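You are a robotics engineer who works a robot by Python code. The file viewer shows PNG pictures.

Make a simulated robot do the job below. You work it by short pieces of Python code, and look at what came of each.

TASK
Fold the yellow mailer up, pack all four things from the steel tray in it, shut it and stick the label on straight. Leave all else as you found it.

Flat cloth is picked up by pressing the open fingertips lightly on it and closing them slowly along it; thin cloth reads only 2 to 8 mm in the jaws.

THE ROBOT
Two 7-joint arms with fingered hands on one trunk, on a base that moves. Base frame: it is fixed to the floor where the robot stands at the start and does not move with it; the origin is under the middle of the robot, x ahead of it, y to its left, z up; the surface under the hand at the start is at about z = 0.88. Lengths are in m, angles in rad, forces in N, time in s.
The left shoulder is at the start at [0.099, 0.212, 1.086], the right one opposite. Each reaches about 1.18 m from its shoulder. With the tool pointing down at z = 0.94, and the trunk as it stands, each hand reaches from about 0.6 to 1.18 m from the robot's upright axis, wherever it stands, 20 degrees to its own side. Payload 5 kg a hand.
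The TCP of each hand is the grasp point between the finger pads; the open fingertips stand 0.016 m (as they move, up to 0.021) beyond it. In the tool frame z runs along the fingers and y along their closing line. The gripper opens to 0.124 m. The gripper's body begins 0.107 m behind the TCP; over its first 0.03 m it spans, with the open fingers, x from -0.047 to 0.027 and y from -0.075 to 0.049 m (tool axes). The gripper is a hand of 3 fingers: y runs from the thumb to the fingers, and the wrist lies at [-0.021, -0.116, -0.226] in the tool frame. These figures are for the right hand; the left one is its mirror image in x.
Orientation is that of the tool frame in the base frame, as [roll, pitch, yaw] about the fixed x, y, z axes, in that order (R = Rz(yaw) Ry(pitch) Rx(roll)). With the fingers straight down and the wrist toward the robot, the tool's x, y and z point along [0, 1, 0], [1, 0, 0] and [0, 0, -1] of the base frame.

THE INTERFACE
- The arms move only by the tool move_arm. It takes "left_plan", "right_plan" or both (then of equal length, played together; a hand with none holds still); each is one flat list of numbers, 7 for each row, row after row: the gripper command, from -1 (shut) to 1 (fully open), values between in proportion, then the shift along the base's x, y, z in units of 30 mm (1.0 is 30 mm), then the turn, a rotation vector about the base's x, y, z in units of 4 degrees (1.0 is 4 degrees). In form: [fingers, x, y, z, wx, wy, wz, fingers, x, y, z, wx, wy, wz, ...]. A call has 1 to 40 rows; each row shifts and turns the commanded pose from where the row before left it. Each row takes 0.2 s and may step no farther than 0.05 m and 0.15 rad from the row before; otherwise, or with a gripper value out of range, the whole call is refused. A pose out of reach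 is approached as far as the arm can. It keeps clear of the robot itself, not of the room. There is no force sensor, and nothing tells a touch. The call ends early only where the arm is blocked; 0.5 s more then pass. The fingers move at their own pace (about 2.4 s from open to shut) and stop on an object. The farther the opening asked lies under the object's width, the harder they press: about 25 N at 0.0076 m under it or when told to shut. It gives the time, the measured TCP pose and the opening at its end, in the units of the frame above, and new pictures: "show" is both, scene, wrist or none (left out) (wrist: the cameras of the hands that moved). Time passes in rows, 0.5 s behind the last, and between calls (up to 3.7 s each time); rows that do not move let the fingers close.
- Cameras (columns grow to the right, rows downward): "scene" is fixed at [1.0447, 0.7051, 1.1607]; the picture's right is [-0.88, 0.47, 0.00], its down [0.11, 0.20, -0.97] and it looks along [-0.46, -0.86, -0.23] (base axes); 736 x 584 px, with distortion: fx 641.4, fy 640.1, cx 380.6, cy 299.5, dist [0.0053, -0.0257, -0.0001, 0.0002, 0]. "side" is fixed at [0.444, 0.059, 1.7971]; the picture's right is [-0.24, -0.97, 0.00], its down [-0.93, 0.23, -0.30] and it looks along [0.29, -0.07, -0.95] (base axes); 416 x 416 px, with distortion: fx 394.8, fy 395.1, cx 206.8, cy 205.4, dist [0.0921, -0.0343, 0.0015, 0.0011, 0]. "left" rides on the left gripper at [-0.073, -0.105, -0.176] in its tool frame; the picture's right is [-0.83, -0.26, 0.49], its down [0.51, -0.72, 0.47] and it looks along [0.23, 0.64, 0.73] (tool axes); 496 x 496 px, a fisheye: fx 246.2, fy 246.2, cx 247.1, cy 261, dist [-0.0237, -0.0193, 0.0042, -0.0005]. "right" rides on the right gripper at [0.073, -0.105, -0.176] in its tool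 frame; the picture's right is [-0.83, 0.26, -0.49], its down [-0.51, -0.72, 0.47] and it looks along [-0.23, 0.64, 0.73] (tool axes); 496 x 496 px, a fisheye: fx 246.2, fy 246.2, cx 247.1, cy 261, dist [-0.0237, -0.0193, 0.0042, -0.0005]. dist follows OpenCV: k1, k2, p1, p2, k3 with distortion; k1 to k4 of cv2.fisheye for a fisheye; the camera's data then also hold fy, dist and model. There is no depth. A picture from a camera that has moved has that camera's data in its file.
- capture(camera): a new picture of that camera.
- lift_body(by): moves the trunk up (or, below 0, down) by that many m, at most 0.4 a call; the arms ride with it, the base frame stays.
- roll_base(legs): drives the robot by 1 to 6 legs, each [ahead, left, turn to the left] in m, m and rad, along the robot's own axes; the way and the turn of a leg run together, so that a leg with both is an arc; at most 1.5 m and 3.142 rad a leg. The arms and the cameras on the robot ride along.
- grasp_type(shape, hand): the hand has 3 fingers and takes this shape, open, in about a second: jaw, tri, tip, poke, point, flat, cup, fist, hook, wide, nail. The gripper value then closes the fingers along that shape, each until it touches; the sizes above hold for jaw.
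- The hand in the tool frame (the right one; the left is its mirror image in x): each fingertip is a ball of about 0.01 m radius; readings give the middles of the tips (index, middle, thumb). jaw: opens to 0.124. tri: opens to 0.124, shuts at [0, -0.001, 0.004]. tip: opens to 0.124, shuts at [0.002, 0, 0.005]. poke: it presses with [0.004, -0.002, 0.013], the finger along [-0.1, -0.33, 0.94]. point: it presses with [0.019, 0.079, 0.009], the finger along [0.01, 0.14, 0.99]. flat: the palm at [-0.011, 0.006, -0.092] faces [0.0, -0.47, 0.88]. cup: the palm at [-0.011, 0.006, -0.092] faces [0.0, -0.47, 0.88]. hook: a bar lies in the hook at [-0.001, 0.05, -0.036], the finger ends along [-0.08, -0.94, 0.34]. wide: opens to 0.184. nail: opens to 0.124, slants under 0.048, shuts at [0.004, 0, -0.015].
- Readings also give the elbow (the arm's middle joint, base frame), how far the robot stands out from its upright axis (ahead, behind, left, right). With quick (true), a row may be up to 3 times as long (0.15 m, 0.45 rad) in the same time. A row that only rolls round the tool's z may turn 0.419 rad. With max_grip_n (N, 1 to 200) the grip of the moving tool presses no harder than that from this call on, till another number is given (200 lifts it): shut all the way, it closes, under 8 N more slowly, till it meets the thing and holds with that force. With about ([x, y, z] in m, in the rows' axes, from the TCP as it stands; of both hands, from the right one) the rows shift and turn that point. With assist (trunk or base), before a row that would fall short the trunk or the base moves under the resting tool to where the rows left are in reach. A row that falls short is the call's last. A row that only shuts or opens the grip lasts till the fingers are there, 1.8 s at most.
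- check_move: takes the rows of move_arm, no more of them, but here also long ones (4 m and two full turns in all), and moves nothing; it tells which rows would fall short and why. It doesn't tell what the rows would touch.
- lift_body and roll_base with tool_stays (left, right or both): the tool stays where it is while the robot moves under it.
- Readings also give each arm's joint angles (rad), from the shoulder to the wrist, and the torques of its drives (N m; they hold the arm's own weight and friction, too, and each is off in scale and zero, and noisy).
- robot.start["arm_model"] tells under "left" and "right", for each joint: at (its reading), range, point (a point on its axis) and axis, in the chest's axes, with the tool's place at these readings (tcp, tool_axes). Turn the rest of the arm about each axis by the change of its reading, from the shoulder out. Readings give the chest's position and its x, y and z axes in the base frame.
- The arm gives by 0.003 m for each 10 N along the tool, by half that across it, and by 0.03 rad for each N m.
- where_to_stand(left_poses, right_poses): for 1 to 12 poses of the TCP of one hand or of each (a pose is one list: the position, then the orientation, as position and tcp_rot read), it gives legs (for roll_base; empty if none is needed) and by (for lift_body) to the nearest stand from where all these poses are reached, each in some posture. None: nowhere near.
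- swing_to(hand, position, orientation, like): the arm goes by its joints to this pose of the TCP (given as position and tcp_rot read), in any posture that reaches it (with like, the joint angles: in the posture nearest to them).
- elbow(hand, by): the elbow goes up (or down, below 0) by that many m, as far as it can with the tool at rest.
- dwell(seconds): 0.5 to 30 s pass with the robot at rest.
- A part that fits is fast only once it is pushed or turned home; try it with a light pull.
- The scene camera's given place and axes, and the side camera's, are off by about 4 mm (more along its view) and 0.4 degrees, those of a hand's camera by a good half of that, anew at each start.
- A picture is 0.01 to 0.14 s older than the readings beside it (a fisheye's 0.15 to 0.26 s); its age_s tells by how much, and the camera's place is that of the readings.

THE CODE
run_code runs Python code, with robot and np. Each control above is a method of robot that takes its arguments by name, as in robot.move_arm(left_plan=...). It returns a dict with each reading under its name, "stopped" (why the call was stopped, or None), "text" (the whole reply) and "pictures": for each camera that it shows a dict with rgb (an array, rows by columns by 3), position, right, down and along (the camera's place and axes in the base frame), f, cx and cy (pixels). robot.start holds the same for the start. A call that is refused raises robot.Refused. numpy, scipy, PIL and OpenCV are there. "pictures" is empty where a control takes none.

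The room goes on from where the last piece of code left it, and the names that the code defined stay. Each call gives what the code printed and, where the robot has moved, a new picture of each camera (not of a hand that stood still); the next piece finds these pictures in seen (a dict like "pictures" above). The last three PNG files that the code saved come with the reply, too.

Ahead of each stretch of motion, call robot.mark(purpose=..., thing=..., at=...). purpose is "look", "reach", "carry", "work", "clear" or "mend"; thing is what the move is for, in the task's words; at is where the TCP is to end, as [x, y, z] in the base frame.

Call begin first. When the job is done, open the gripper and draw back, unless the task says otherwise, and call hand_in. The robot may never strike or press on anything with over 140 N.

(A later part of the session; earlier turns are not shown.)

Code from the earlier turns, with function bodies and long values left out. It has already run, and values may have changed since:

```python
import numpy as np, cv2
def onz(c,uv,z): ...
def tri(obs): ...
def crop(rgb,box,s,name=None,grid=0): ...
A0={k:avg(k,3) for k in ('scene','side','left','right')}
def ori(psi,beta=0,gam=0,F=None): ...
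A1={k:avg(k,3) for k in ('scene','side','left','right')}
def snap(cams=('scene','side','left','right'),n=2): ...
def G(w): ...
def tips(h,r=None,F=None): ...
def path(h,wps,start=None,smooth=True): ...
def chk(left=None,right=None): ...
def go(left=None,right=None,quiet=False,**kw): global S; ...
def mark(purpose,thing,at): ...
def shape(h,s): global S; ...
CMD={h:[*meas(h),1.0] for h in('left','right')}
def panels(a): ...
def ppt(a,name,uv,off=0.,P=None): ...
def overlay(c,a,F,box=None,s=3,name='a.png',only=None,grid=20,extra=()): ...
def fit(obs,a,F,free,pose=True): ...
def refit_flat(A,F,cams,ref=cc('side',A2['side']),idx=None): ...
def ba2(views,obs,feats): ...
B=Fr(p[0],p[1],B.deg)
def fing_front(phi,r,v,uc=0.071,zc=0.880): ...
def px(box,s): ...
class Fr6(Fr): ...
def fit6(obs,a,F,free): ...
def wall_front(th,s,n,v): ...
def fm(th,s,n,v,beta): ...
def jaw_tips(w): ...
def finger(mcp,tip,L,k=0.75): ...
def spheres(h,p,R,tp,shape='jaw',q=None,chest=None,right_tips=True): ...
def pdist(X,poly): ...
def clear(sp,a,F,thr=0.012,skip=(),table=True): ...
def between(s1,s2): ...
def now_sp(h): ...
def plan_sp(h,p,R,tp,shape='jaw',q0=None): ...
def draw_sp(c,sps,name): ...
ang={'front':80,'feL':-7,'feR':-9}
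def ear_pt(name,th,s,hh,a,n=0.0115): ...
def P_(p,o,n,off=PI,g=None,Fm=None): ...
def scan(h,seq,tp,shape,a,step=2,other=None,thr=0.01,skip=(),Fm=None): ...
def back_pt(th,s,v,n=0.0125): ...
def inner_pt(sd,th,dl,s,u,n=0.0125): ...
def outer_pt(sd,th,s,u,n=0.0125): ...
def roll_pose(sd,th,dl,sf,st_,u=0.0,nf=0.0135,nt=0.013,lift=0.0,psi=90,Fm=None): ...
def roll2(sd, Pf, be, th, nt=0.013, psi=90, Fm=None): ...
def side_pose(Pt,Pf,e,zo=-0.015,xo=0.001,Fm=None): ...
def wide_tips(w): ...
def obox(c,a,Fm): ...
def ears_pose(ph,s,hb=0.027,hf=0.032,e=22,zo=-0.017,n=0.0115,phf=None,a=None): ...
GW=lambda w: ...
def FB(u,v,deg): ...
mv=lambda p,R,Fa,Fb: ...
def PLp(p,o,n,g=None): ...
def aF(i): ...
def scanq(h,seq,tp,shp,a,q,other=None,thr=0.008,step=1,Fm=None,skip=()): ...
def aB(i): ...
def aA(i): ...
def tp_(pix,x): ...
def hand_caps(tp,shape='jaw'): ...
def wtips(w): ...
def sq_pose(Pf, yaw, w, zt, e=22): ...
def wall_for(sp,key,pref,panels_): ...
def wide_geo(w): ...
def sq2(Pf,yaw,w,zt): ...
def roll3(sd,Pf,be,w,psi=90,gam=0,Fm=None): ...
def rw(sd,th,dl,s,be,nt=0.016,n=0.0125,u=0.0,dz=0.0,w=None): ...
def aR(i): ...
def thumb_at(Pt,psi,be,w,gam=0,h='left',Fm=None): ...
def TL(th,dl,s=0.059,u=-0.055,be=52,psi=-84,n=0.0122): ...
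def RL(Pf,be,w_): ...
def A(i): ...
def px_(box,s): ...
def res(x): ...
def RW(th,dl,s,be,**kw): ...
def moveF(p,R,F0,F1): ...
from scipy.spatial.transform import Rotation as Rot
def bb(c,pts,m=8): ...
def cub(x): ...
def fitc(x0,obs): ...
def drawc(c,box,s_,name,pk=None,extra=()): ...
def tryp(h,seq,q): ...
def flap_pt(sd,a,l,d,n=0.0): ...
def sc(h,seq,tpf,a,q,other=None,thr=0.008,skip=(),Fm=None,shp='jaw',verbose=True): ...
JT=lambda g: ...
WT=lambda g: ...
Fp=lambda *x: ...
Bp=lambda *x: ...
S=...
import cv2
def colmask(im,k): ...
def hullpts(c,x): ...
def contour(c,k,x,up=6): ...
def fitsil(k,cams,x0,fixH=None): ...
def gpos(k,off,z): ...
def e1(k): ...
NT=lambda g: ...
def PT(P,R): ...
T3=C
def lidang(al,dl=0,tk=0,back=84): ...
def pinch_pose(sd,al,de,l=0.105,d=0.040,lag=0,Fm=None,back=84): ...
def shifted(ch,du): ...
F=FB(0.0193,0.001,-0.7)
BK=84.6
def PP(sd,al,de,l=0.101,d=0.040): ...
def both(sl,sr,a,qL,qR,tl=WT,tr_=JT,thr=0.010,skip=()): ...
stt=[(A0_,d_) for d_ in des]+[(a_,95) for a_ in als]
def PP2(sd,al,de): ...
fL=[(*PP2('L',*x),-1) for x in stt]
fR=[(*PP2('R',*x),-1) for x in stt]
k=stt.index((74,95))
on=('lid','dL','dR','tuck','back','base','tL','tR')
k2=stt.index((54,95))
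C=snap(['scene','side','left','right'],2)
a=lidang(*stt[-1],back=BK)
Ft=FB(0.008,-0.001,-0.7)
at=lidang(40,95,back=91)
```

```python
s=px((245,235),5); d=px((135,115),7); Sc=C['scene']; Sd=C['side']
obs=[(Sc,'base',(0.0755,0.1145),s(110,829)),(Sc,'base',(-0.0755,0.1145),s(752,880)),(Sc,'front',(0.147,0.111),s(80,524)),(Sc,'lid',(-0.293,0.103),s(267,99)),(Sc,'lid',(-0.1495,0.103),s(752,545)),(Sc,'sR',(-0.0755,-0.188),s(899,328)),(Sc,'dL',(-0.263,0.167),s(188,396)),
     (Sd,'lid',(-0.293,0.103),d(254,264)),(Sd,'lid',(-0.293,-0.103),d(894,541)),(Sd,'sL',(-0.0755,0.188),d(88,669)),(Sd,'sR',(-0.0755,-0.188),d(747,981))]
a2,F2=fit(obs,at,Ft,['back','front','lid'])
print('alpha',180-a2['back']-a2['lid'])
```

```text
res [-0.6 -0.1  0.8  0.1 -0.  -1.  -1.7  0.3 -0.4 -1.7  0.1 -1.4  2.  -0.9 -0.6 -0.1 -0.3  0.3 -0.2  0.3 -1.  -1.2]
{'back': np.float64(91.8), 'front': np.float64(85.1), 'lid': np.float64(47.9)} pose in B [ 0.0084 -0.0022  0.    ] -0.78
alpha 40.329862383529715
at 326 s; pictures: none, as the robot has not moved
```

```python
F=FB(0.0085,-0.0015,-0.75); BK=91.5; ang.update(back=BK,front=86)
LA=lambda al,tk=0,de=90: lidang(al,de,tk,back=BK)
ang=LA(40.3,0,92)
IT=np.array([0.0185,0.0775,-0.0005]); PTIP=[IT,[-0.0137,-0.0095,-0.0687],[0.0233,0.0376,-0.0326]]
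def tuck_pt(al,tk,s,v=-0.072,n=0.0113): return ppt(LA(al,tk),'tuck',(-0.293-s,v),-n)
def lid_pt(al,l,v=-0.072,n=0.0113): return ppt(LA(al),'lid',(-0.1495-l,v),-n)
R45=ori(90,45,0,F=F)
def outw(h,n0):
    p,R,g=CMD[h]; sg=1 if h=='left' else -1; el=F.R@np.array([np.cos(np.radians(40)),0,np.sin(np.radians(40))]); ed=F.R@np.array([np.sin(np.radians(40)),0,-np.cos(np.radians(40))]); ev=F.R@np.array([0,sg,0])
    gg=(GW if h=='left' else G)(0.02)
    return [(p,R,gg)]*n0,[(p+0.022*el+0.002*ed,R,gg,2),(p+0.040*el+0.007*ed+0.008*ev,R,gg,2),(p+0.040*el+0.010*ed+0.06*ev,ori(-sg*92,4,-sg*46,F=F),gg,3)],(p,R,gg)
h0,wp,st=outw('right',2)
pre=PT(F(tuck_pt(40,0,0.056,-0.122,0.035)),R45)
sqR=h0+path('right',wp+[(Fp(0.085,-0.20,1.025),ori(90,20,26,F=F),None,4),(*pre,None,5)],start=st)
qR=np.array(S['right_joint angles']); qL=np.array(S['left_joint angles'])
q=sc('right',sqR,JT,ang,qR,now_sp('left'),thr=0.008)
print(chk(right=sqR)['text'][:60])
TS=[(40.3,0),(37.5,3),(35.5,9),(34,18),(33,30),(33,45),(33,60),(33,75),(33,88),(32.5,98),(31,104),(28,105),(24,105),(21,105)]
sof=lambda al,tk:0.056-0.010*np.radians(tk+(40.3-al))*0.85
tk_seq=[(*PT(F(tuck_pt(al,tk,sof(al,tk))),R45),1) for al,tk in TS]
print(np.array([tuck_pt(al,tk,sof(al,tk)) for al,tk in TS]).round(4))
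q=sc('right',tk_seq,lambda g:PTIP,lambda i:LA(*TS[i]),q,None,thr=0.008,shp='point')
```

```text
0 {'th3/dR': 1} 
1 {'th3/dR': 1} 
2 {'th3/dR': 1} 
3 {'th3/dR': 2} 
6 {'idx3/dR': 7} 
end q [ 1.16  0.83 -0.89  1.33  2.52 -1.21 -1.49] elbow [-0.33 -0.55  1.14]
check: every row is in reach
right fingertips at the last pose, as now bent (base frame): [[0.65, -0.182, 1.057], [0.669, -0.196, 1.058], [0.648, -0.198, 1.046]]
every row is in reach
right fingertips at the last pose, as 
[[ 0.0728 -0.072   1.0941]
 [ 0.0809 -0.072   1.0844]
 [ 0.088  -0.072   1.074 ]
 [ 0.0942 -0.072   1.062 ]
 [ 0.0981 -0.072   1.0486]
 [ 0.0979 -0.072   1.0357]
 [ 0.0945 -0.072   1.0238]
 [ 0.0884 -0.072   1.0137]
 [ 0.0816 -0.072   1.0068]
 [ 0.076  -0.072   1.0016]
 [ 0.0732 -0.072   0.9962]
 [ 0.0744 -0.072   0.9888]
 [ 0.0762 -0.072   0.9791]
 [ 0.0771 -0.072   0.9717]]
0 {'idx3/tuck': 0} 
1 {'idx3/tuck': 0} 
2 {'idx3/tuck': 0} 
3 {'idx3/tuck': 0} 
4 {'idx3/tuck': 0} 
5 {'idx3/tuck': 0} 
6 {'idx3/tuck': 0} 
7 {'idx3/tuck': 0} 
8 {'idx3/tuck': 0} 
9 {'idx3/tuck': 0} 
10 {'idx3/tuck': 0, 'idx2/tuck': 7} 
11 {'idx3/tuck': 0, 'idx2/tuck': 6} 
12 {'idx3/tuck': 0, 'idx2/tuck': 5} 
13 {'idx3/tuck': 0, 'th3/sR': 2, 'th3/tR': 2, 'idx2/tuck': 4, 'th3/front': 6, 'idx3/front': 7, 'th3/feR': 7, 'th3/iR': 8} 
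end q [ 1.09  0.64 -0.93  1.1   2.47 -1.23 -1.69] elbow [-0.3  -0.48  1.08]
at 326 s; pictures: scene, side
```

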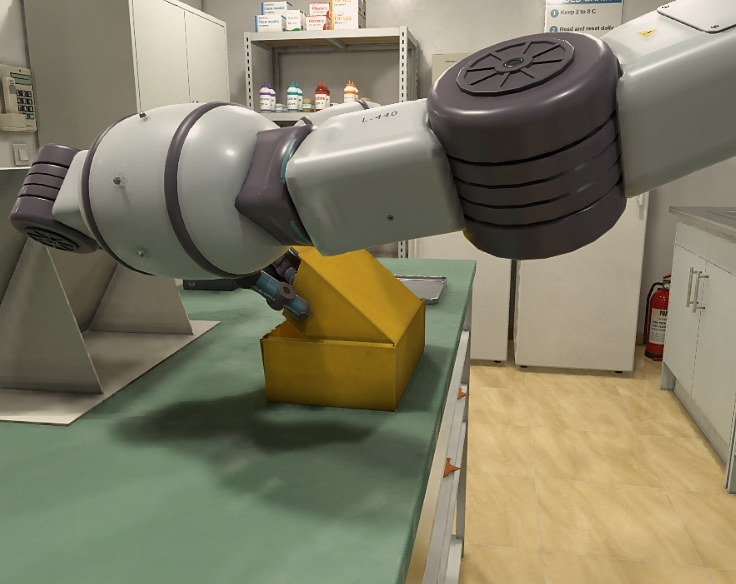

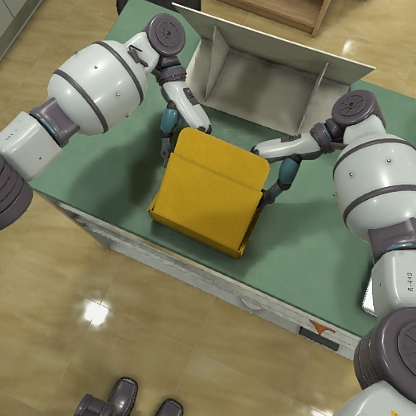

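```python
R38=ori(90,38,0,F=F)
pre=PT(F(tuck_pt(40,0,0.056,-0.122,0.035)),R38)
sqR=h0+path('right',wp+[(Fp(0.085,-0.20,1.025),ori(90,18,26,F=F),None,4),(*pre,None,5)],start=st)
mark('reach','tuck flap of the mailer lid',PT(F(tuck_pt(40,0,0.056)),R38)[0])
r=go(right=sqR)
shape('right','point')
r=go(right=path('right',[(*PT(F(tuck_pt(40.3,0,0.056,-0.080,0.026)),R38),None,3),(*PT(F(tuck_pt(40.3,0,0.056,-0.072,0.0113)),R38),None,2)]))
C=snap(['scene','side','right'],1)
on=('lid','dL','dR','tuck','back','front','tR','sR')
overlay(C['right'],ang,F,(130,130,350,350),5,'a.png',only=on); overlay(C['side'],ang,F,(135,105,310,270),6,'b.png',only=on); overlay(C['scene'],ang,F,(235,185,475,425),4,'c.png',only=on)
print(tips('right',F=F))
```

```text
t 330.7
right tcp [ 0.0819 -0.1868  1.0644] err mm [-1.  -1.5  1. ] rot [-0.3  0.1  0. ] w 0.0213 jaw
   tips [[0.0745, -0.1687, 1.0722], [0.0973, -0.1691, 1.0717], [0.0825, -0.2017, 1.0491]] tool [[0.0077, 0.019, 0.0048], [-0.0152, 0.0186, 0.0051], [-0.0008, -0.0212, 0.003]]
   q [1.302, 0.887, -1.073, 1.37, 2.517, -1.155, -1.457] tq [40.99, 12.52, 20.79, 6.84, 1.63, -0.65, 0.02]
t 333.8
right tcp [ 0.0966 -0.136   1.0471] err mm [-1.4 -0.5  1.1] rot [-0.3  0.2  0.2] w 0.119 point
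   tips [[0.0784, -0.0737, 1.0949], [0.1102, -0.1851, 1.096], [0.0733, -0.1276, 1.0951]] tool [[0.019, 0.0783, 0.0003], [-0.0138, -0.0088, -0.0687], [0.0236, 0.0358, -0.0329]]
   q [1.302, 0.801, -1.093, 1.337, 2.482, -1.11, -1.45] tq [44.11, 10.89, 21.12, 7.92, 1.5, -0.45, 0.06]
[[ 0.0709 -0.0713  1.0949]
 [ 0.104  -0.1823  1.096 ]
 [ 0.0665 -0.1252  1.0951]]
at 334 s; pictures: scene, right, side, a.png, b.png, c.png
```

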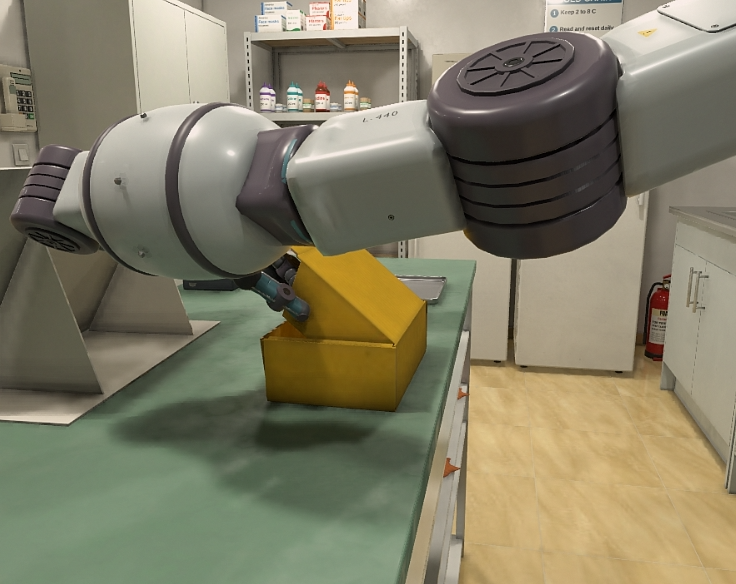

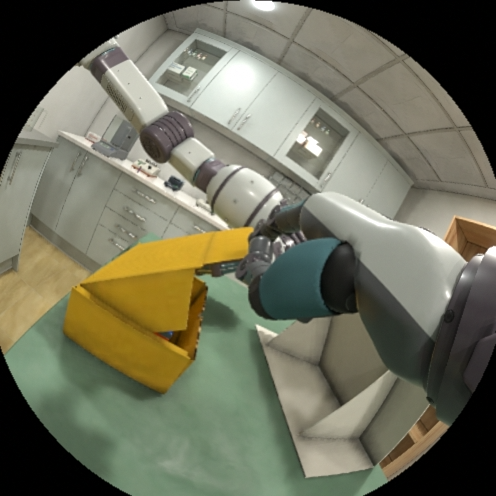

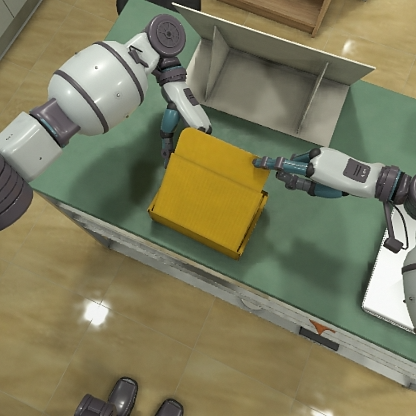

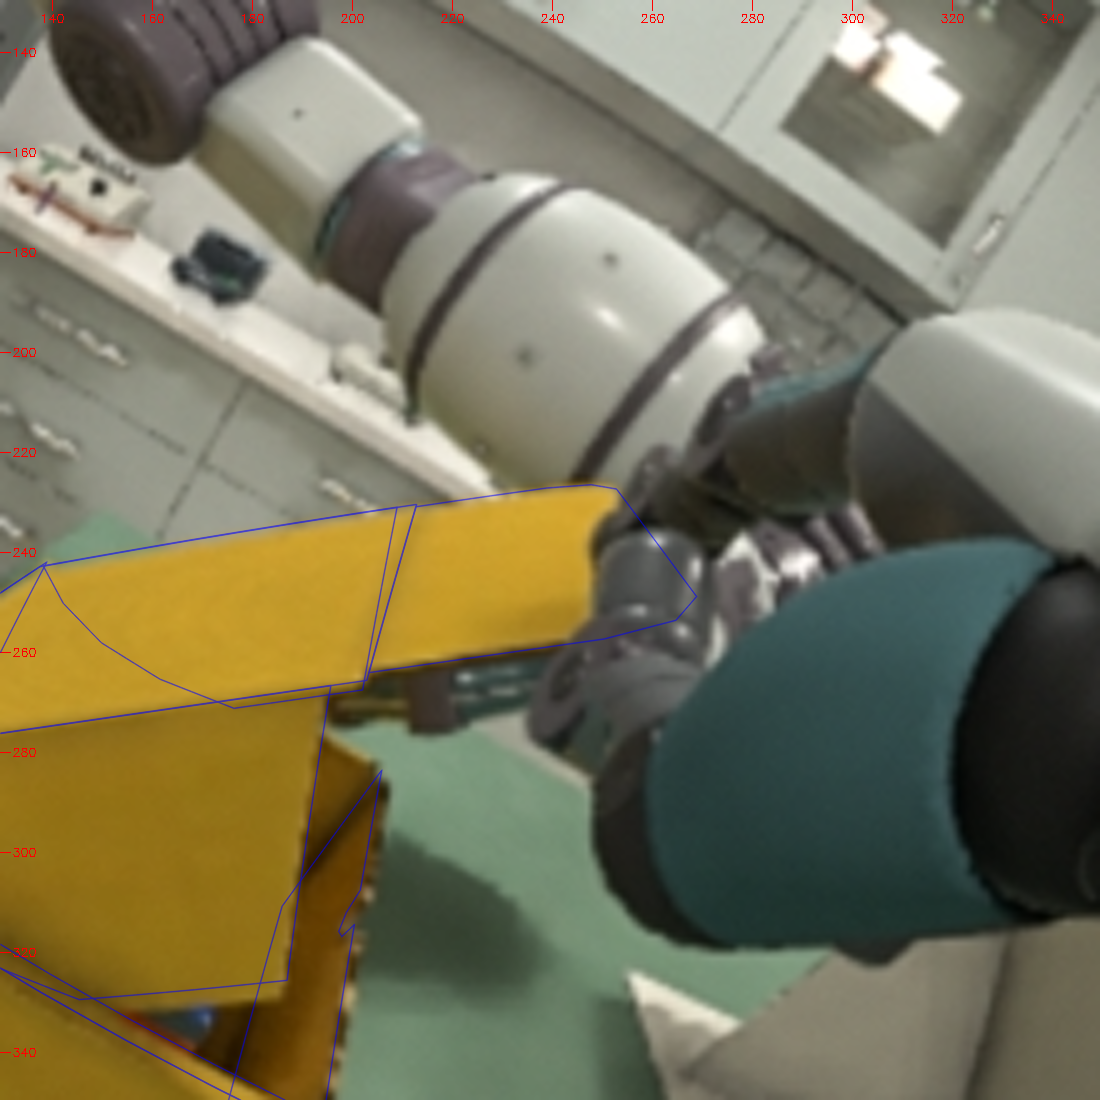

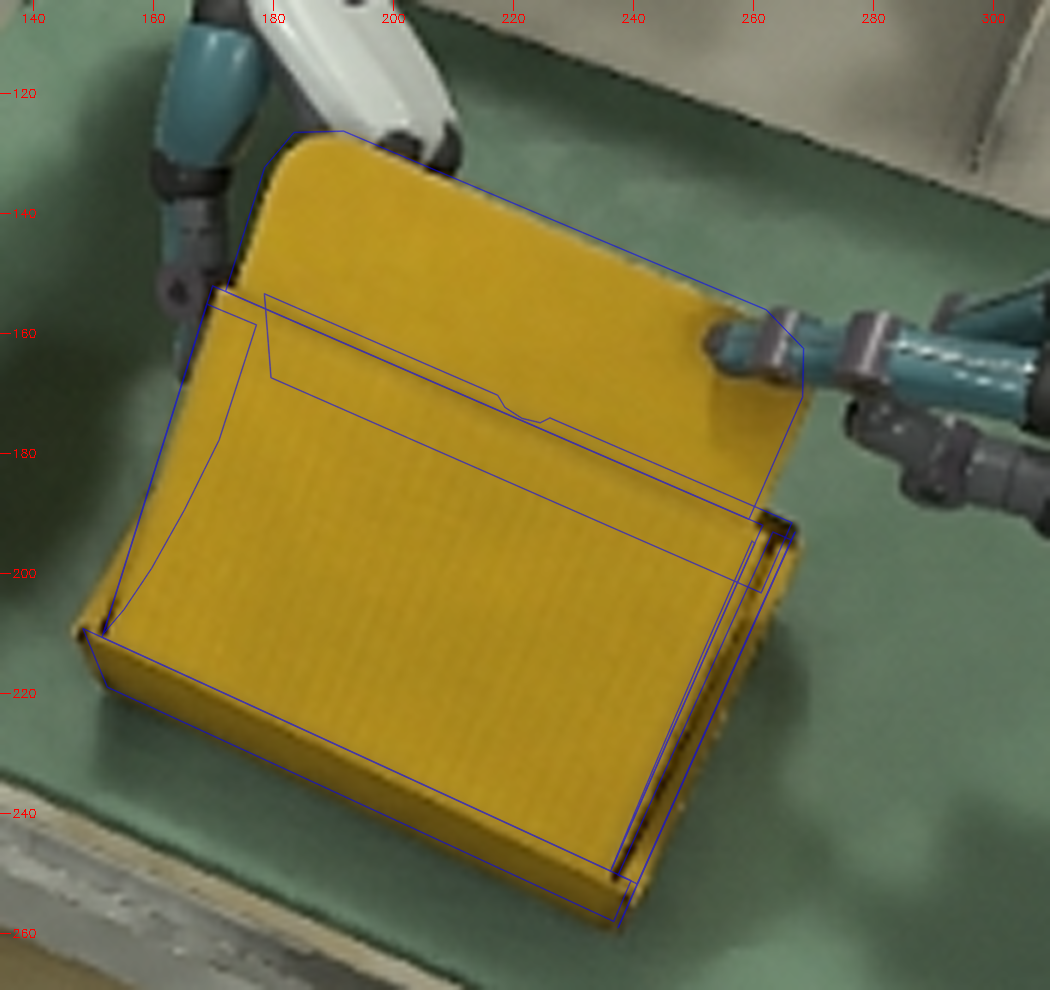

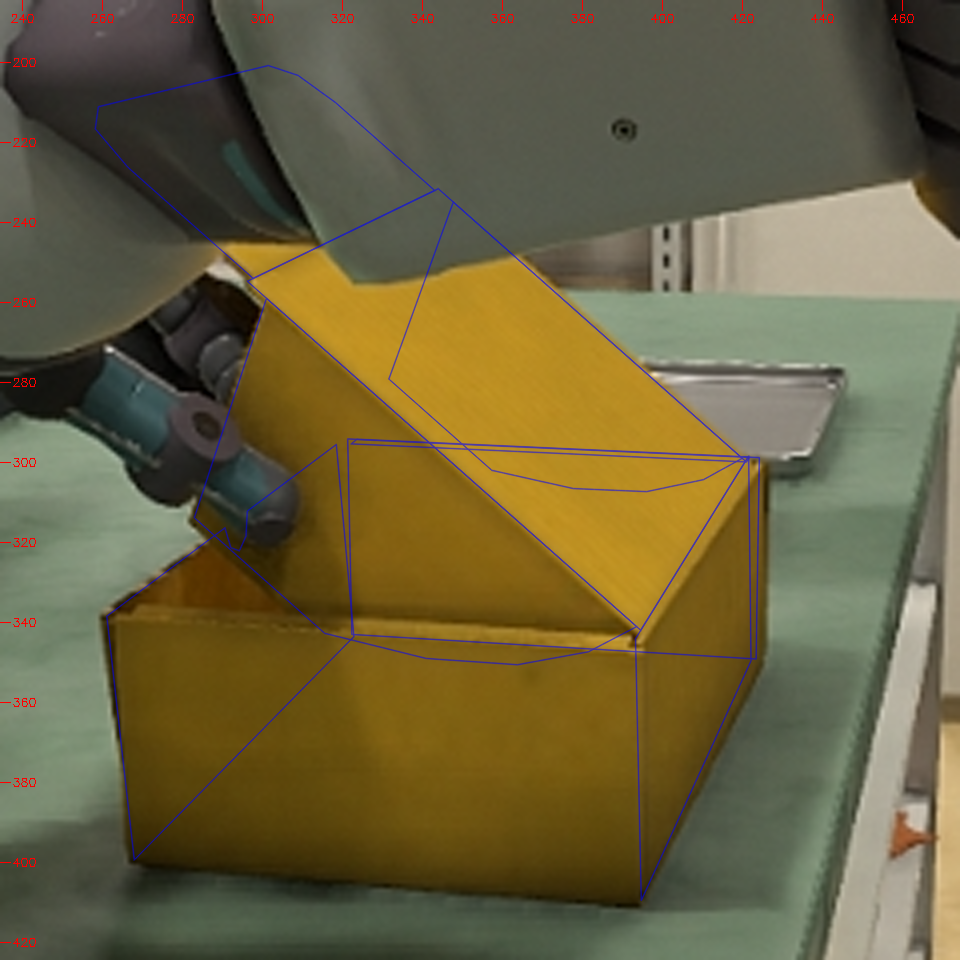

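```python
F=FB(0.0072,-0.002,-1.6); ang=LA(40.2,0,89)
h0,wp,st=outw('left',2)
Rs=ori(-96,0,6,F=F); ws=0.122
tl=np.array(wtips(ws))*[-1,1,1]; print(tl)
def stop_pose(u,z=0.943,v=0.066): return Fp(u,v,z)-Rs@tl[2],Rs
print(F.inv(stop_pose(-0.086)[0]+tl@Rs.T))
sqL=h0+path('left',wp+[(Fp(0.06,0.21,1.04),ori(-91,8,-25,F=F),GW(0.05),4),(Fp(-0.045,0.17,1.04),ori(-94,3,-2,F=F),GW(0.09),4),(*stop_pose(-0.108,0.985,0.095),GW(ws),4),(*stop_pose(-0.098,0.945),GW(ws),3),(*stop_pose(-0.0865),GW(ws),2)],start=st)
qL=np.array(S['left_joint angles'])
q=sc('left',sqL,WT,ang,qL,now_sp('right'),thr=0.008)
print(chk(left=sqL)['text'][:200])
```

```text
[[-0.009   0.0708  0.0042]
 [ 0.016   0.0708  0.0042]
 [-0.     -0.0717 -0.0002]]
[[-0.1093 -0.0748  0.9377]
 [-0.0846 -0.0774  0.9403]
 [-0.086   0.066   0.943 ]]
0 {'th3/dL': 6} 
1 {'th3/dL': 6} 
2 {'th3/dL': 6} 
3 {'th3/dL': 6} 
  IK trouble left 0.0 0.0 0.04 [ 1.64  0.19 -1.73  0.41  2.55 -1.96 -1.08]
6 {'idx3/dL': 6} 
24 {'mid3/back': 6, 'th3/back': 7} 
25 {'mid3/back': 1, 'th3/back': 2, 'mid2/back': 4, 'mid3/lid': 4, 'th3/lid': 4, 'mid2/lid': 4, 'th2/back': 7, 'th2/lid': 7} 
end q [ 1.77  0.71 -1.87  1.95  1.7  -0.67 -0.67] elbow [-0.26  0.49  1.3 ]
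check: every row is in reach
left fingertips at the last pose, as now bent (base frame): [[0.617, 0.05, 0.937], [0.634, 0.034, 0.939], [0.636, 0.057, 0.939]]
every row is in reach
left fingertips at the last pose, as now bent (base frame): [[0.617, 0.05, 0.937], [0.634, 0.034, 0.939], [0.636, 0.057, 0.939]]
at 334 s; pictures: scene, side
```

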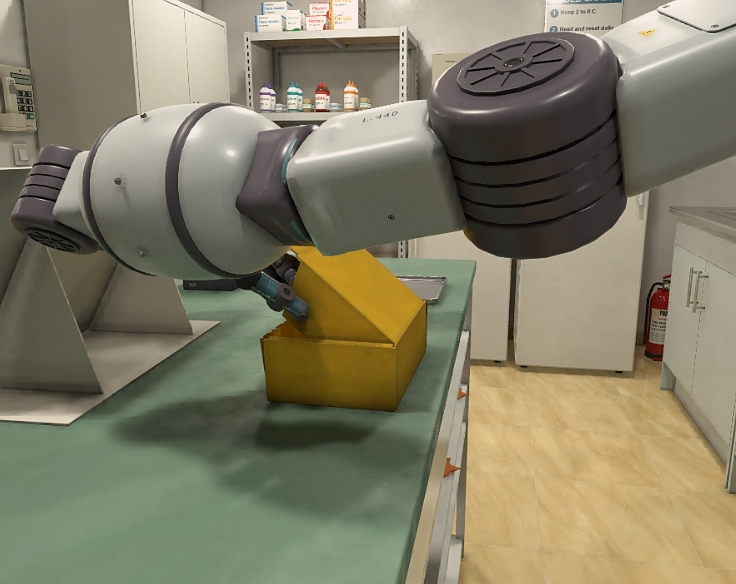

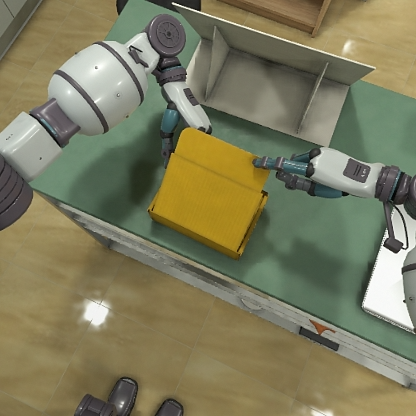

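```python
crop(C['side']['rgb'],(120,0,220,80),10,'a.png',10)
crop(T3['scene']['rgb'],(0,140,240,440),4,'b.png',20)
crop(T3['side']['rgb'],(160,0,390,160),5,'c.png',10)
sp=now_sp('left'); print('wrist',B.inv(sp[0][sp[1]=='wrist'][0,:3]))
```

```text
wrist [0.2395 0.2103 1.1137]
at 334 s; pictures: a.png, b.png, c.png
```

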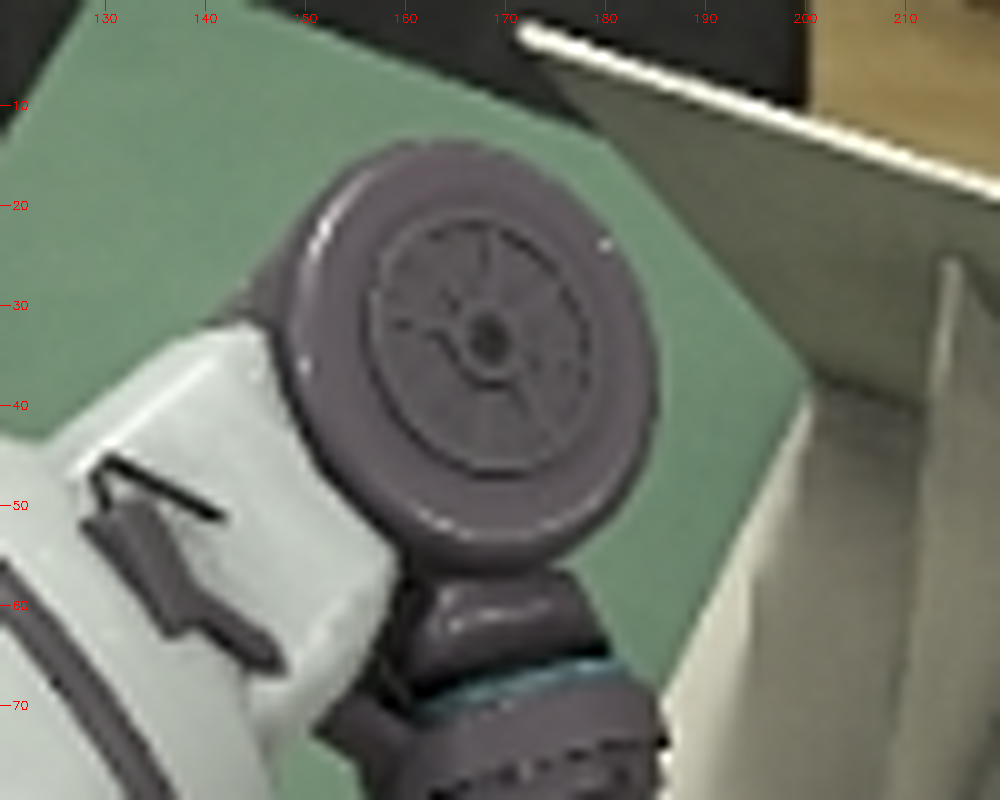

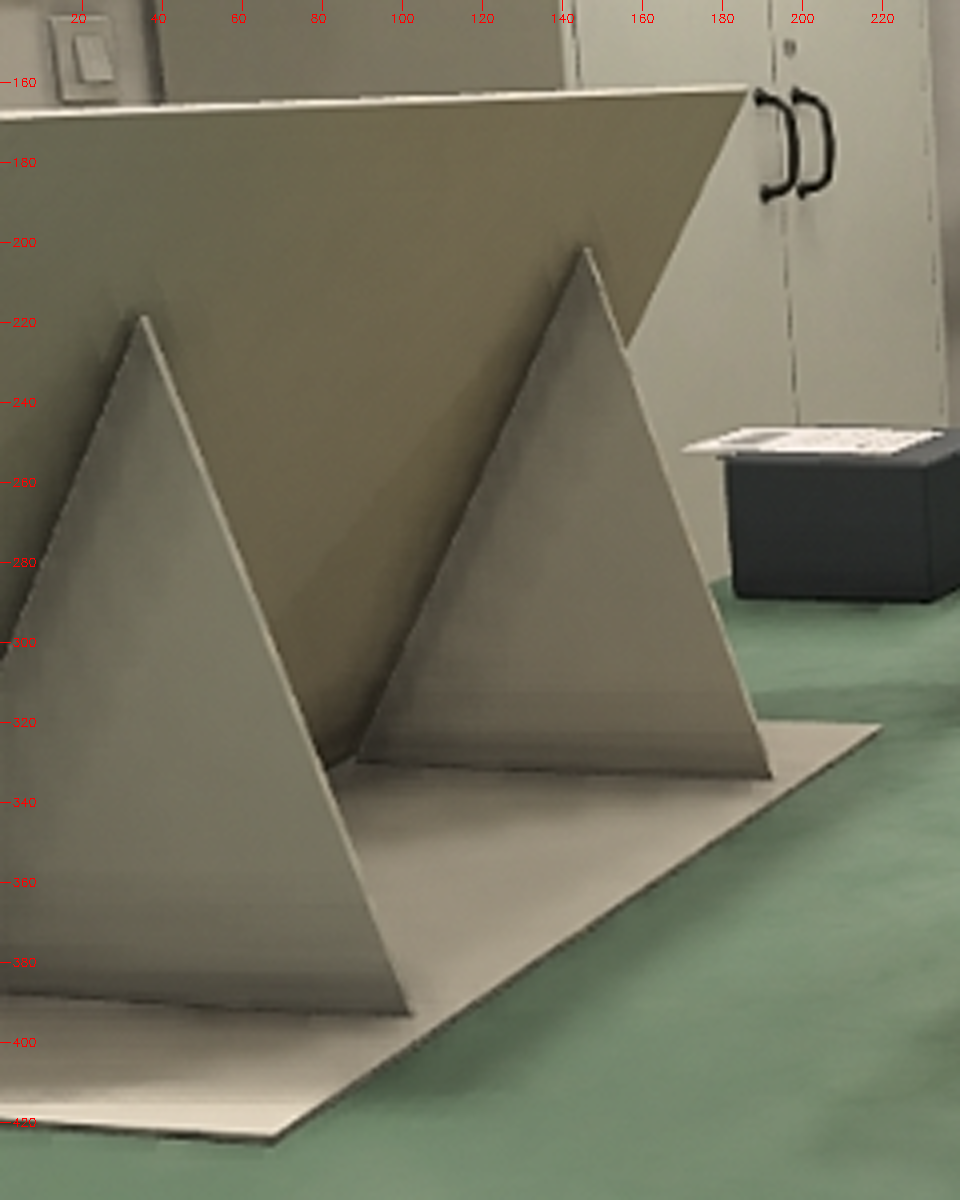

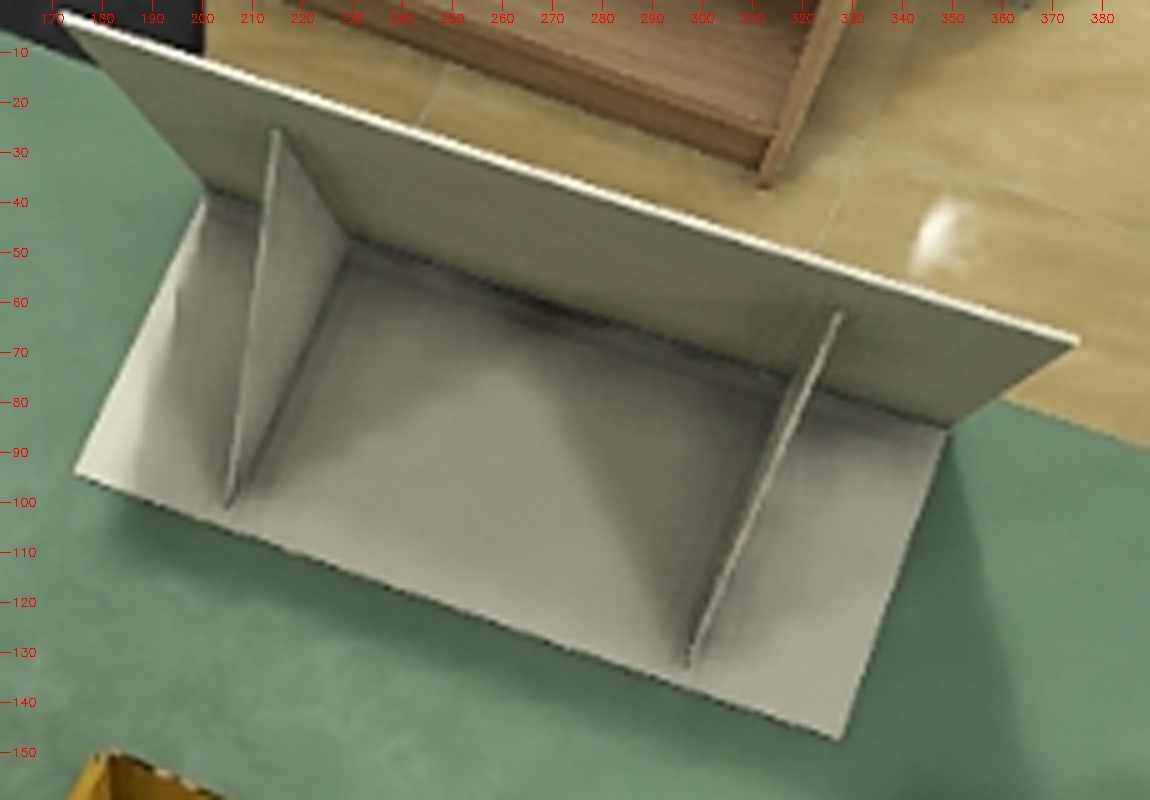

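```python
PR=tri([(T3['scene'],(186.3,161.8)),(T3['side'],(375.2,67.6))]); PR=PR[0] if isinstance(PR,tuple) else PR; print(B.inv(PR))
PLc=onz(T3['side'],(171.7,2.7),PR[2]); print(B.inv(PLc))
bl=onz(T3['side'],(200.6,37.8),0.882); br=onz(T3['side'],(349,85.4),0.882); print(B.inv(bl),B.inv(br))
board=np.array([PLc,PR,br,bl])
q=np.array(S['left_joint angles'])
for i,s_ in enumerate(sqL[:14]):
    sp,q=plan_sp('left',s_[0],s_[1],WT(s_[2]),'jaw',q); dd=pdist(sp[0][:,:3],board)-sp[0][:,3]; print(i,sp[1][dd.argmin()],round(dd.min()*1000),B.inv(sp[0][sp[1]=='wrist'][0,:3]).round(3))
```

```text
[ 0.3284 -0.2069  1.1427]
[0.3093 0.2142 1.1427]
[0.4551 0.2211 0.882 ] [ 0.4774 -0.199   0.882 ]
0 wrist 17 [0.24  0.21  1.115]
1 wrist 17 [0.24  0.21  1.115]
2 wrist 9 [0.247 0.209 1.12 ]
3 wrist -4 [0.258 0.209 1.127]
4 wrist -16 [0.268 0.211 1.132]
  IK trouble left 0.0 0.0 0.04 [ 1.64  0.19 -1.73  0.41  2.55 -1.96 -1.08]
5 wrist -23 [0.275 0.217 1.135]
6 wrist -20 [0.275 0.23  1.137]
7 wrist -5 [0.272 0.252 1.141]
8 wrist 12 [0.269 0.271 1.145]
9 wrist 38 [0.256 0.292 1.16 ]
10 wrist 70 [0.239 0.313 1.183]
11 wrist 104 [0.217 0.332 1.204]
12 flange 129 [0.194 0.343 1.218]
13 flange 154 [0.16  0.337 1.232]
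at 334 s; pictures: none, as the robot has not moved
```

```python
def shift(c1,c2,box):
    g=lambda c:cv2.cvtColor(np.asarray(c['rgb']).astype(np.uint8),cv2.COLOR_RGB2GRAY).astype(np.float32)[box[1]:box[3],box[0]:box[2]]
    return np.round(cv2.phaseCorrelate(g(c1),g(c2),cv2.createHanningWindow(g(c1).shape[::-1],cv2.CV_32F))[0],2)
print('sign shift px',shift(A0['side'],C['side'],(345,50,390,95)),shift(T3['side'],C['side'],(345,50,390,95)),shift(T3['side'],C['side'],(200,10,250,60)),shift(T3['scene'],C['scene'],(20,370,130,435)),shift(A1['scene'],C['scene'],(20,370,130,435)))
p,R,g=CMD['left']; th0=p+R@np.array([0,-0.0107,0.003])
def Rb(R,b): return R@Rot.from_euler('x',-b,degrees=True).as_matrix()
for b in (30,-30): print(b,F.inv(th0+Rb(R,b)@np.array([0.021,-0.08,-0.226])).round(3))
el=F.R@np.array([np.cos(np.radians(40)),0,np.sin(np.radians(40))]); ed=F.R@np.array([np.sin(np.radians(40)),0,-np.cos(np.radians(40))]); ev=F.R@np.array([0,1.,0])
def at_thumb(T,R_,w_): return T-R_@np.array([0,-w_/2-0.0107,0.003]),R_,GW(w_)
wp=[(*at_thumb(th0+0.010*ev,R,0.02),2),(*at_thumb(th0+0.014*ev+0.006*el+0.002*ed,Rb(R,14),0.036),3),(*at_thumb(th0+0.022*ev+0.012*el+0.004*ed,Rb(R,30),0.05),3),(*at_thumb(th0+0.085*ev+0.016*el+0.006*ed,Rb(R,32),0.05),3)]
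print(F.inv(wp[-1][0]))
sqL=path('left',wp+[(Fp(0.035,0.215,1.03),ori(-91,20,-24,F=F),GW(0.06),4),(Fp(-0.055,0.17,1.04),ori(-94,6,-2,F=F),GW(0.10),4),(*stop_pose(-0.108,0.985,0.095),GW(ws),4),(*stop_pose(-0.098,0.945),GW(ws),3),(*stop_pose(-0.0865),GW(ws),2)])
q=np.array(S['left_joint angles'])
for i,s_ in enumerate(sqL[:16]):
    sp,q=plan_sp('left',s_[0],s_[1],WT(s_[2]),'jaw',q); dd=pdist(sp[0][:,:3],board)-sp[0][:,3]; print(i,sp[1][dd.argmin()],round(dd.min()*1000),B.inv(sp[0][sp[1]=='wrist'][0,:3]).round(3),q.round(2))
q=sc('left',sqL,WT,ang,np.array(S['left_joint angles']),now_sp('right'),thr=0.008)
print(chk(left=sqL)['text'][:100])
```

```text
sign shift px [0.52 0.46] [0.57 0.53] [ 0.02 -0.04] [ 0.08 -0.02] [ 0.03 -0.03]
30 [0.174 0.294 1.063]
-30 [0.226 0.07  1.129]
[0.0648 0.1685 1.012 ]
0 wrist 17 [0.24  0.21  1.115] [ 1.59  0.34 -1.58  0.73  2.44 -1.83 -0.96]
1 wrist 17 [0.239 0.21  1.115] [ 1.63  0.34 -1.7   0.73  2.54 -1.81 -0.99]
2 wrist 22 [0.236 0.223 1.111] [ 1.6   0.36 -1.65  0.74  2.55 -1.79 -0.98]
3 wrist 32 [0.232 0.241 1.104] [ 1.56  0.39 -1.56  0.75  2.54 -1.76 -0.95]
4 wrist 46 [0.227 0.258 1.097] [ 1.52  0.41 -1.46  0.77  2.54 -1.73 -0.92]
5 wrist 65 [0.22  0.277 1.088] [ 1.47  0.44 -1.35  0.79  2.53 -1.69 -0.89]
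6 wrist 85 [0.211 0.296 1.078] [ 1.41  0.46 -1.25  0.82  2.52 -1.66 -0.87]
7 wrist 102 [0.203 0.31  1.069] [ 1.37  0.48 -1.17  0.83  2.52 -1.63 -0.85]
8 wrist 112 [0.204 0.327 1.067] [ 1.36  0.48 -1.15  0.81  2.51 -1.65 -0.86]
9 wrist 131 [0.206 0.354 1.066] [ 1.37  0.5  -1.14  0.77  2.52 -1.69 -0.88]
10 palm 144 [0.205 0.379 1.065] [ 1.37  0.51 -1.14  0.74  2.53 -1.72 -0.89]
11 palm 144 [0.205 0.387 1.086] [ 1.41  0.54 -1.2   0.77  2.52 -1.72 -0.98]
12 palm 149 [0.199 0.392 1.117] [ 1.45  0.6  -1.28  0.86  2.52 -1.69 -1.08]
13 flange 156 [0.186 0.391 1.149] [ 1.47  0.66 -1.28  0.98  2.44 -1.66 -1.16]
14 flange 165 [0.167 0.383 1.176] [ 1.49  0.72 -1.28  1.11  2.38 -1.61 -1.22]
15 wrist 186 [0.132 0.372 1.201] [ 1.49  0.8  -1.28  1.28  2.3  -1.49 -1.2 ]
0 {'th3/dL': 1, 'idx3/dL': 5, 'mid3/dL': 7} 
1 {'th3/dL': 6} 
2 {'th3/dL': 8} 
26 {'mid3/back': 6, 'th3/back': 7} 
27 {'mid3/back': 1, 'th3/back': 2, 'mid2/back': 4, 'mid3/lid': 4, 'th3/lid': 4, 'mid2/lid': 4, 'th2/back': 7, 'th2/lid': 7} 
end q [ 1.44  0.74 -1.46  1.95  1.53 -0.94 -0.65] elbow [-0.29  0.5   1.2 ]
check: every row is in reach
left fingertips at the last pose, as now bent (base frame): [[0.617, 0.05, 0.936], [0.634, 0.034, 0.939], [0.636, 0.057, 0.939]]
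every row is in reach
left fingertips at the last pose, as now bent (base frame): [[0.617, 0.05, 0.9
at 334 s; pictures: scene, side
```

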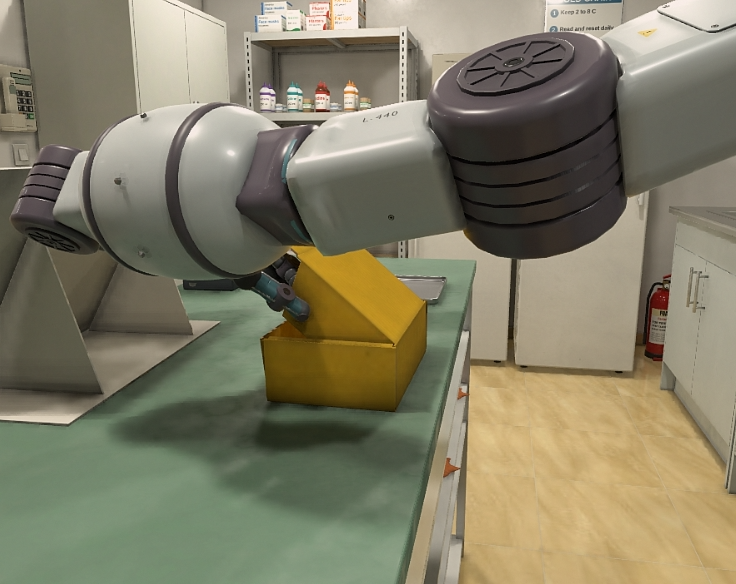

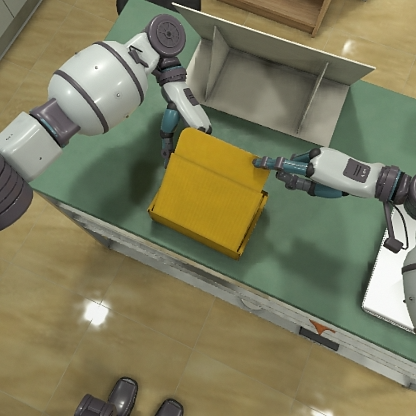

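```python
sqL=[sqL[0]]+sqL
pr=PT(F(tuck_pt(40.2,0,0.0545,-0.072,0.0108)),R38)
sqR=path('right',[(*pr,None,2)])
mark('reach','back wall of the yellow mailer',sqL[-1][0])
r=go(left=sqL,right=sqR)
C=snap(['scene','side','right','left'],1)
overlay(C['right'],ang,F,(50,150,330,400),4,'a.png',only=on); overlay(C['side'],ang,F,(125,105,310,280),6,'b.png',only=on); overlay(C['left'],ang,F,(120,160,400,420),4,'c.png',only=on)
print(tips('right',F=F),tips('left',F=F))
```

```text
Traceback (most recent call last):
  File "code175", line 5, in <module>
    r=go(left=sqL,right=sqR)
AssertionError: ('step too long', 14, np.float64(0.015705530643805005), np.float64(0.1618050907296774))
at 334 s; pictures: none, as the robot has not moved
```

```python
sqL=path('left',wp+[(Fp(0.035,0.215,1.03),ori(-91,20,-24,F=F),GW(0.06),5),(Fp(-0.055,0.17,1.04),ori(-94,6,-2,F=F),GW(0.10),4),(*stop_pose(-0.108,0.985,0.095),GW(ws),4),(*stop_pose(-0.098,0.945),GW(ws),3),(*stop_pose(-0.0865),GW(ws),2)])
sqL=[sqL[0]]+sqL
mark('reach','back wall of the yellow mailer',sqL[-1][0])
r=go(left=sqL,right=sqR)
C=snap(['scene','side','right','left'],1)
overlay(C['right'],ang,F,(50,150,330,400),4,'a.png',only=on); overlay(C['side'],ang,F,(125,105,310,280),6,'b.png',only=on); overlay(C['left'],ang,F,(120,160,400,420),4,'c.png',only=on)
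print(tips('right',F=F),tips('left',F=F))
```

```text
Traceback (most recent call last):
  File "code176", line 4, in <module>
    r=go(left=sqL,right=sqR)
AssertionError: ('step too long', 22, np.float64(0.05093178291274172), np.float64(0.05041816035285694))
at 334 s; pictures: none, as the robot has not moved
```

```python
def safe(h,seq):
    out=[]; p,R,g=CMD[h]
    for q,Q,gg in seq:
        w_=Rot.from_matrix(Q@R.T).as_rotvec(); n=int(np.ceil(max(np.linalg.norm(q-p)/0.049,np.linalg.norm(w_)/0.148,1e-6)))
        out+=[(p+(q-p)*i/n,Rot.from_rotvec(w_*i/n).as_matrix()@R,gg) for i in range(1,n+1)]; p,R=q,Q
    return out
sqL=path('left',wp+[(Fp(0.035,0.215,1.03),ori(-91,20,-24,F=F),GW(0.06),5),(Fp(-0.055,0.17,1.04),ori(-94,6,-2,F=F),GW(0.10),4),(*stop_pose(-0.108,0.985,0.095),GW(ws),5),(*stop_pose(-0.098,0.945),GW(ws),3),(*stop_pose(-0.0865),GW(ws),2)])
sqL=safe('left',[sqL[0]]+sqL)
mark('reach','back wall of the yellow mailer',sqL[-1][0])
r=go(left=sqL,right=sqR)
C=snap(['scene','side','right','left'],1)
overlay(C['right'],ang,F,(50,150,330,400),4,'a.png',only=on); overlay(C['side'],ang,F,(125,105,310,280),6,'b.png',only=on); overlay(C['left'],ang,F,(120,160,400,420),4,'c.png',only=on)
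print(tips('right',F=F),tips('left',F=F))
```

```text
t 340.9
left tcp [-0.0895 -0.0055  0.9428] err mm [-2.6 -0.8  0. ] rot [0.  0.1 0.1] w 0.1229 wide
   tips [[-0.1062, -0.074, 0.9382], [-0.0824, -0.0769, 0.9385], [-0.0808, 0.0655, 0.9408]] tool [[-0.008, 0.0701, 0.0038], [0.0159, 0.0698, 0.0059], [-0.0009, -0.0716, 0.002]]
   q [1.094, 0.642, -1.021, 1.948, 1.36, -1.234, -0.691] tq [33.33, 7.99, 15.63, 9.57, 0.66, 1.23, 0.28]
right tcp [ 0.0954 -0.1375  1.0454] err mm [ 0.3 -0.5  1. ] rot [-0.3  0.2  0.1] w 0.0 point
   tips [[0.0772, -0.0752, 1.0931], [0.1088, -0.1866, 1.0943], [0.072, -0.1291, 1.0934]] tool [[0.019, 0.0783, 0.0003], [-0.0138, -0.0088, -0.0687], [0.0236, 0.0358, -0.0329]]
   q [1.295, 0.806, -1.089, 1.344, 2.482, -1.108, -1.452] tq [41.74, 10.78, 19.36, 6.46, 1.27, -0.52, 0.1]
[[ 0.072  -0.0712  1.0931]
 [ 0.1067 -0.1817  1.0943]
 [ 0.0684 -0.1252  1.0934]] [[-0.1113 -0.0752  0.9382]
 [-0.0874 -0.0773  0.9385]
 [-0.0899  0.0651  0.9408]]
at 341 s; pictures: scene, right, left, side, a.png, b.png, c.png
```

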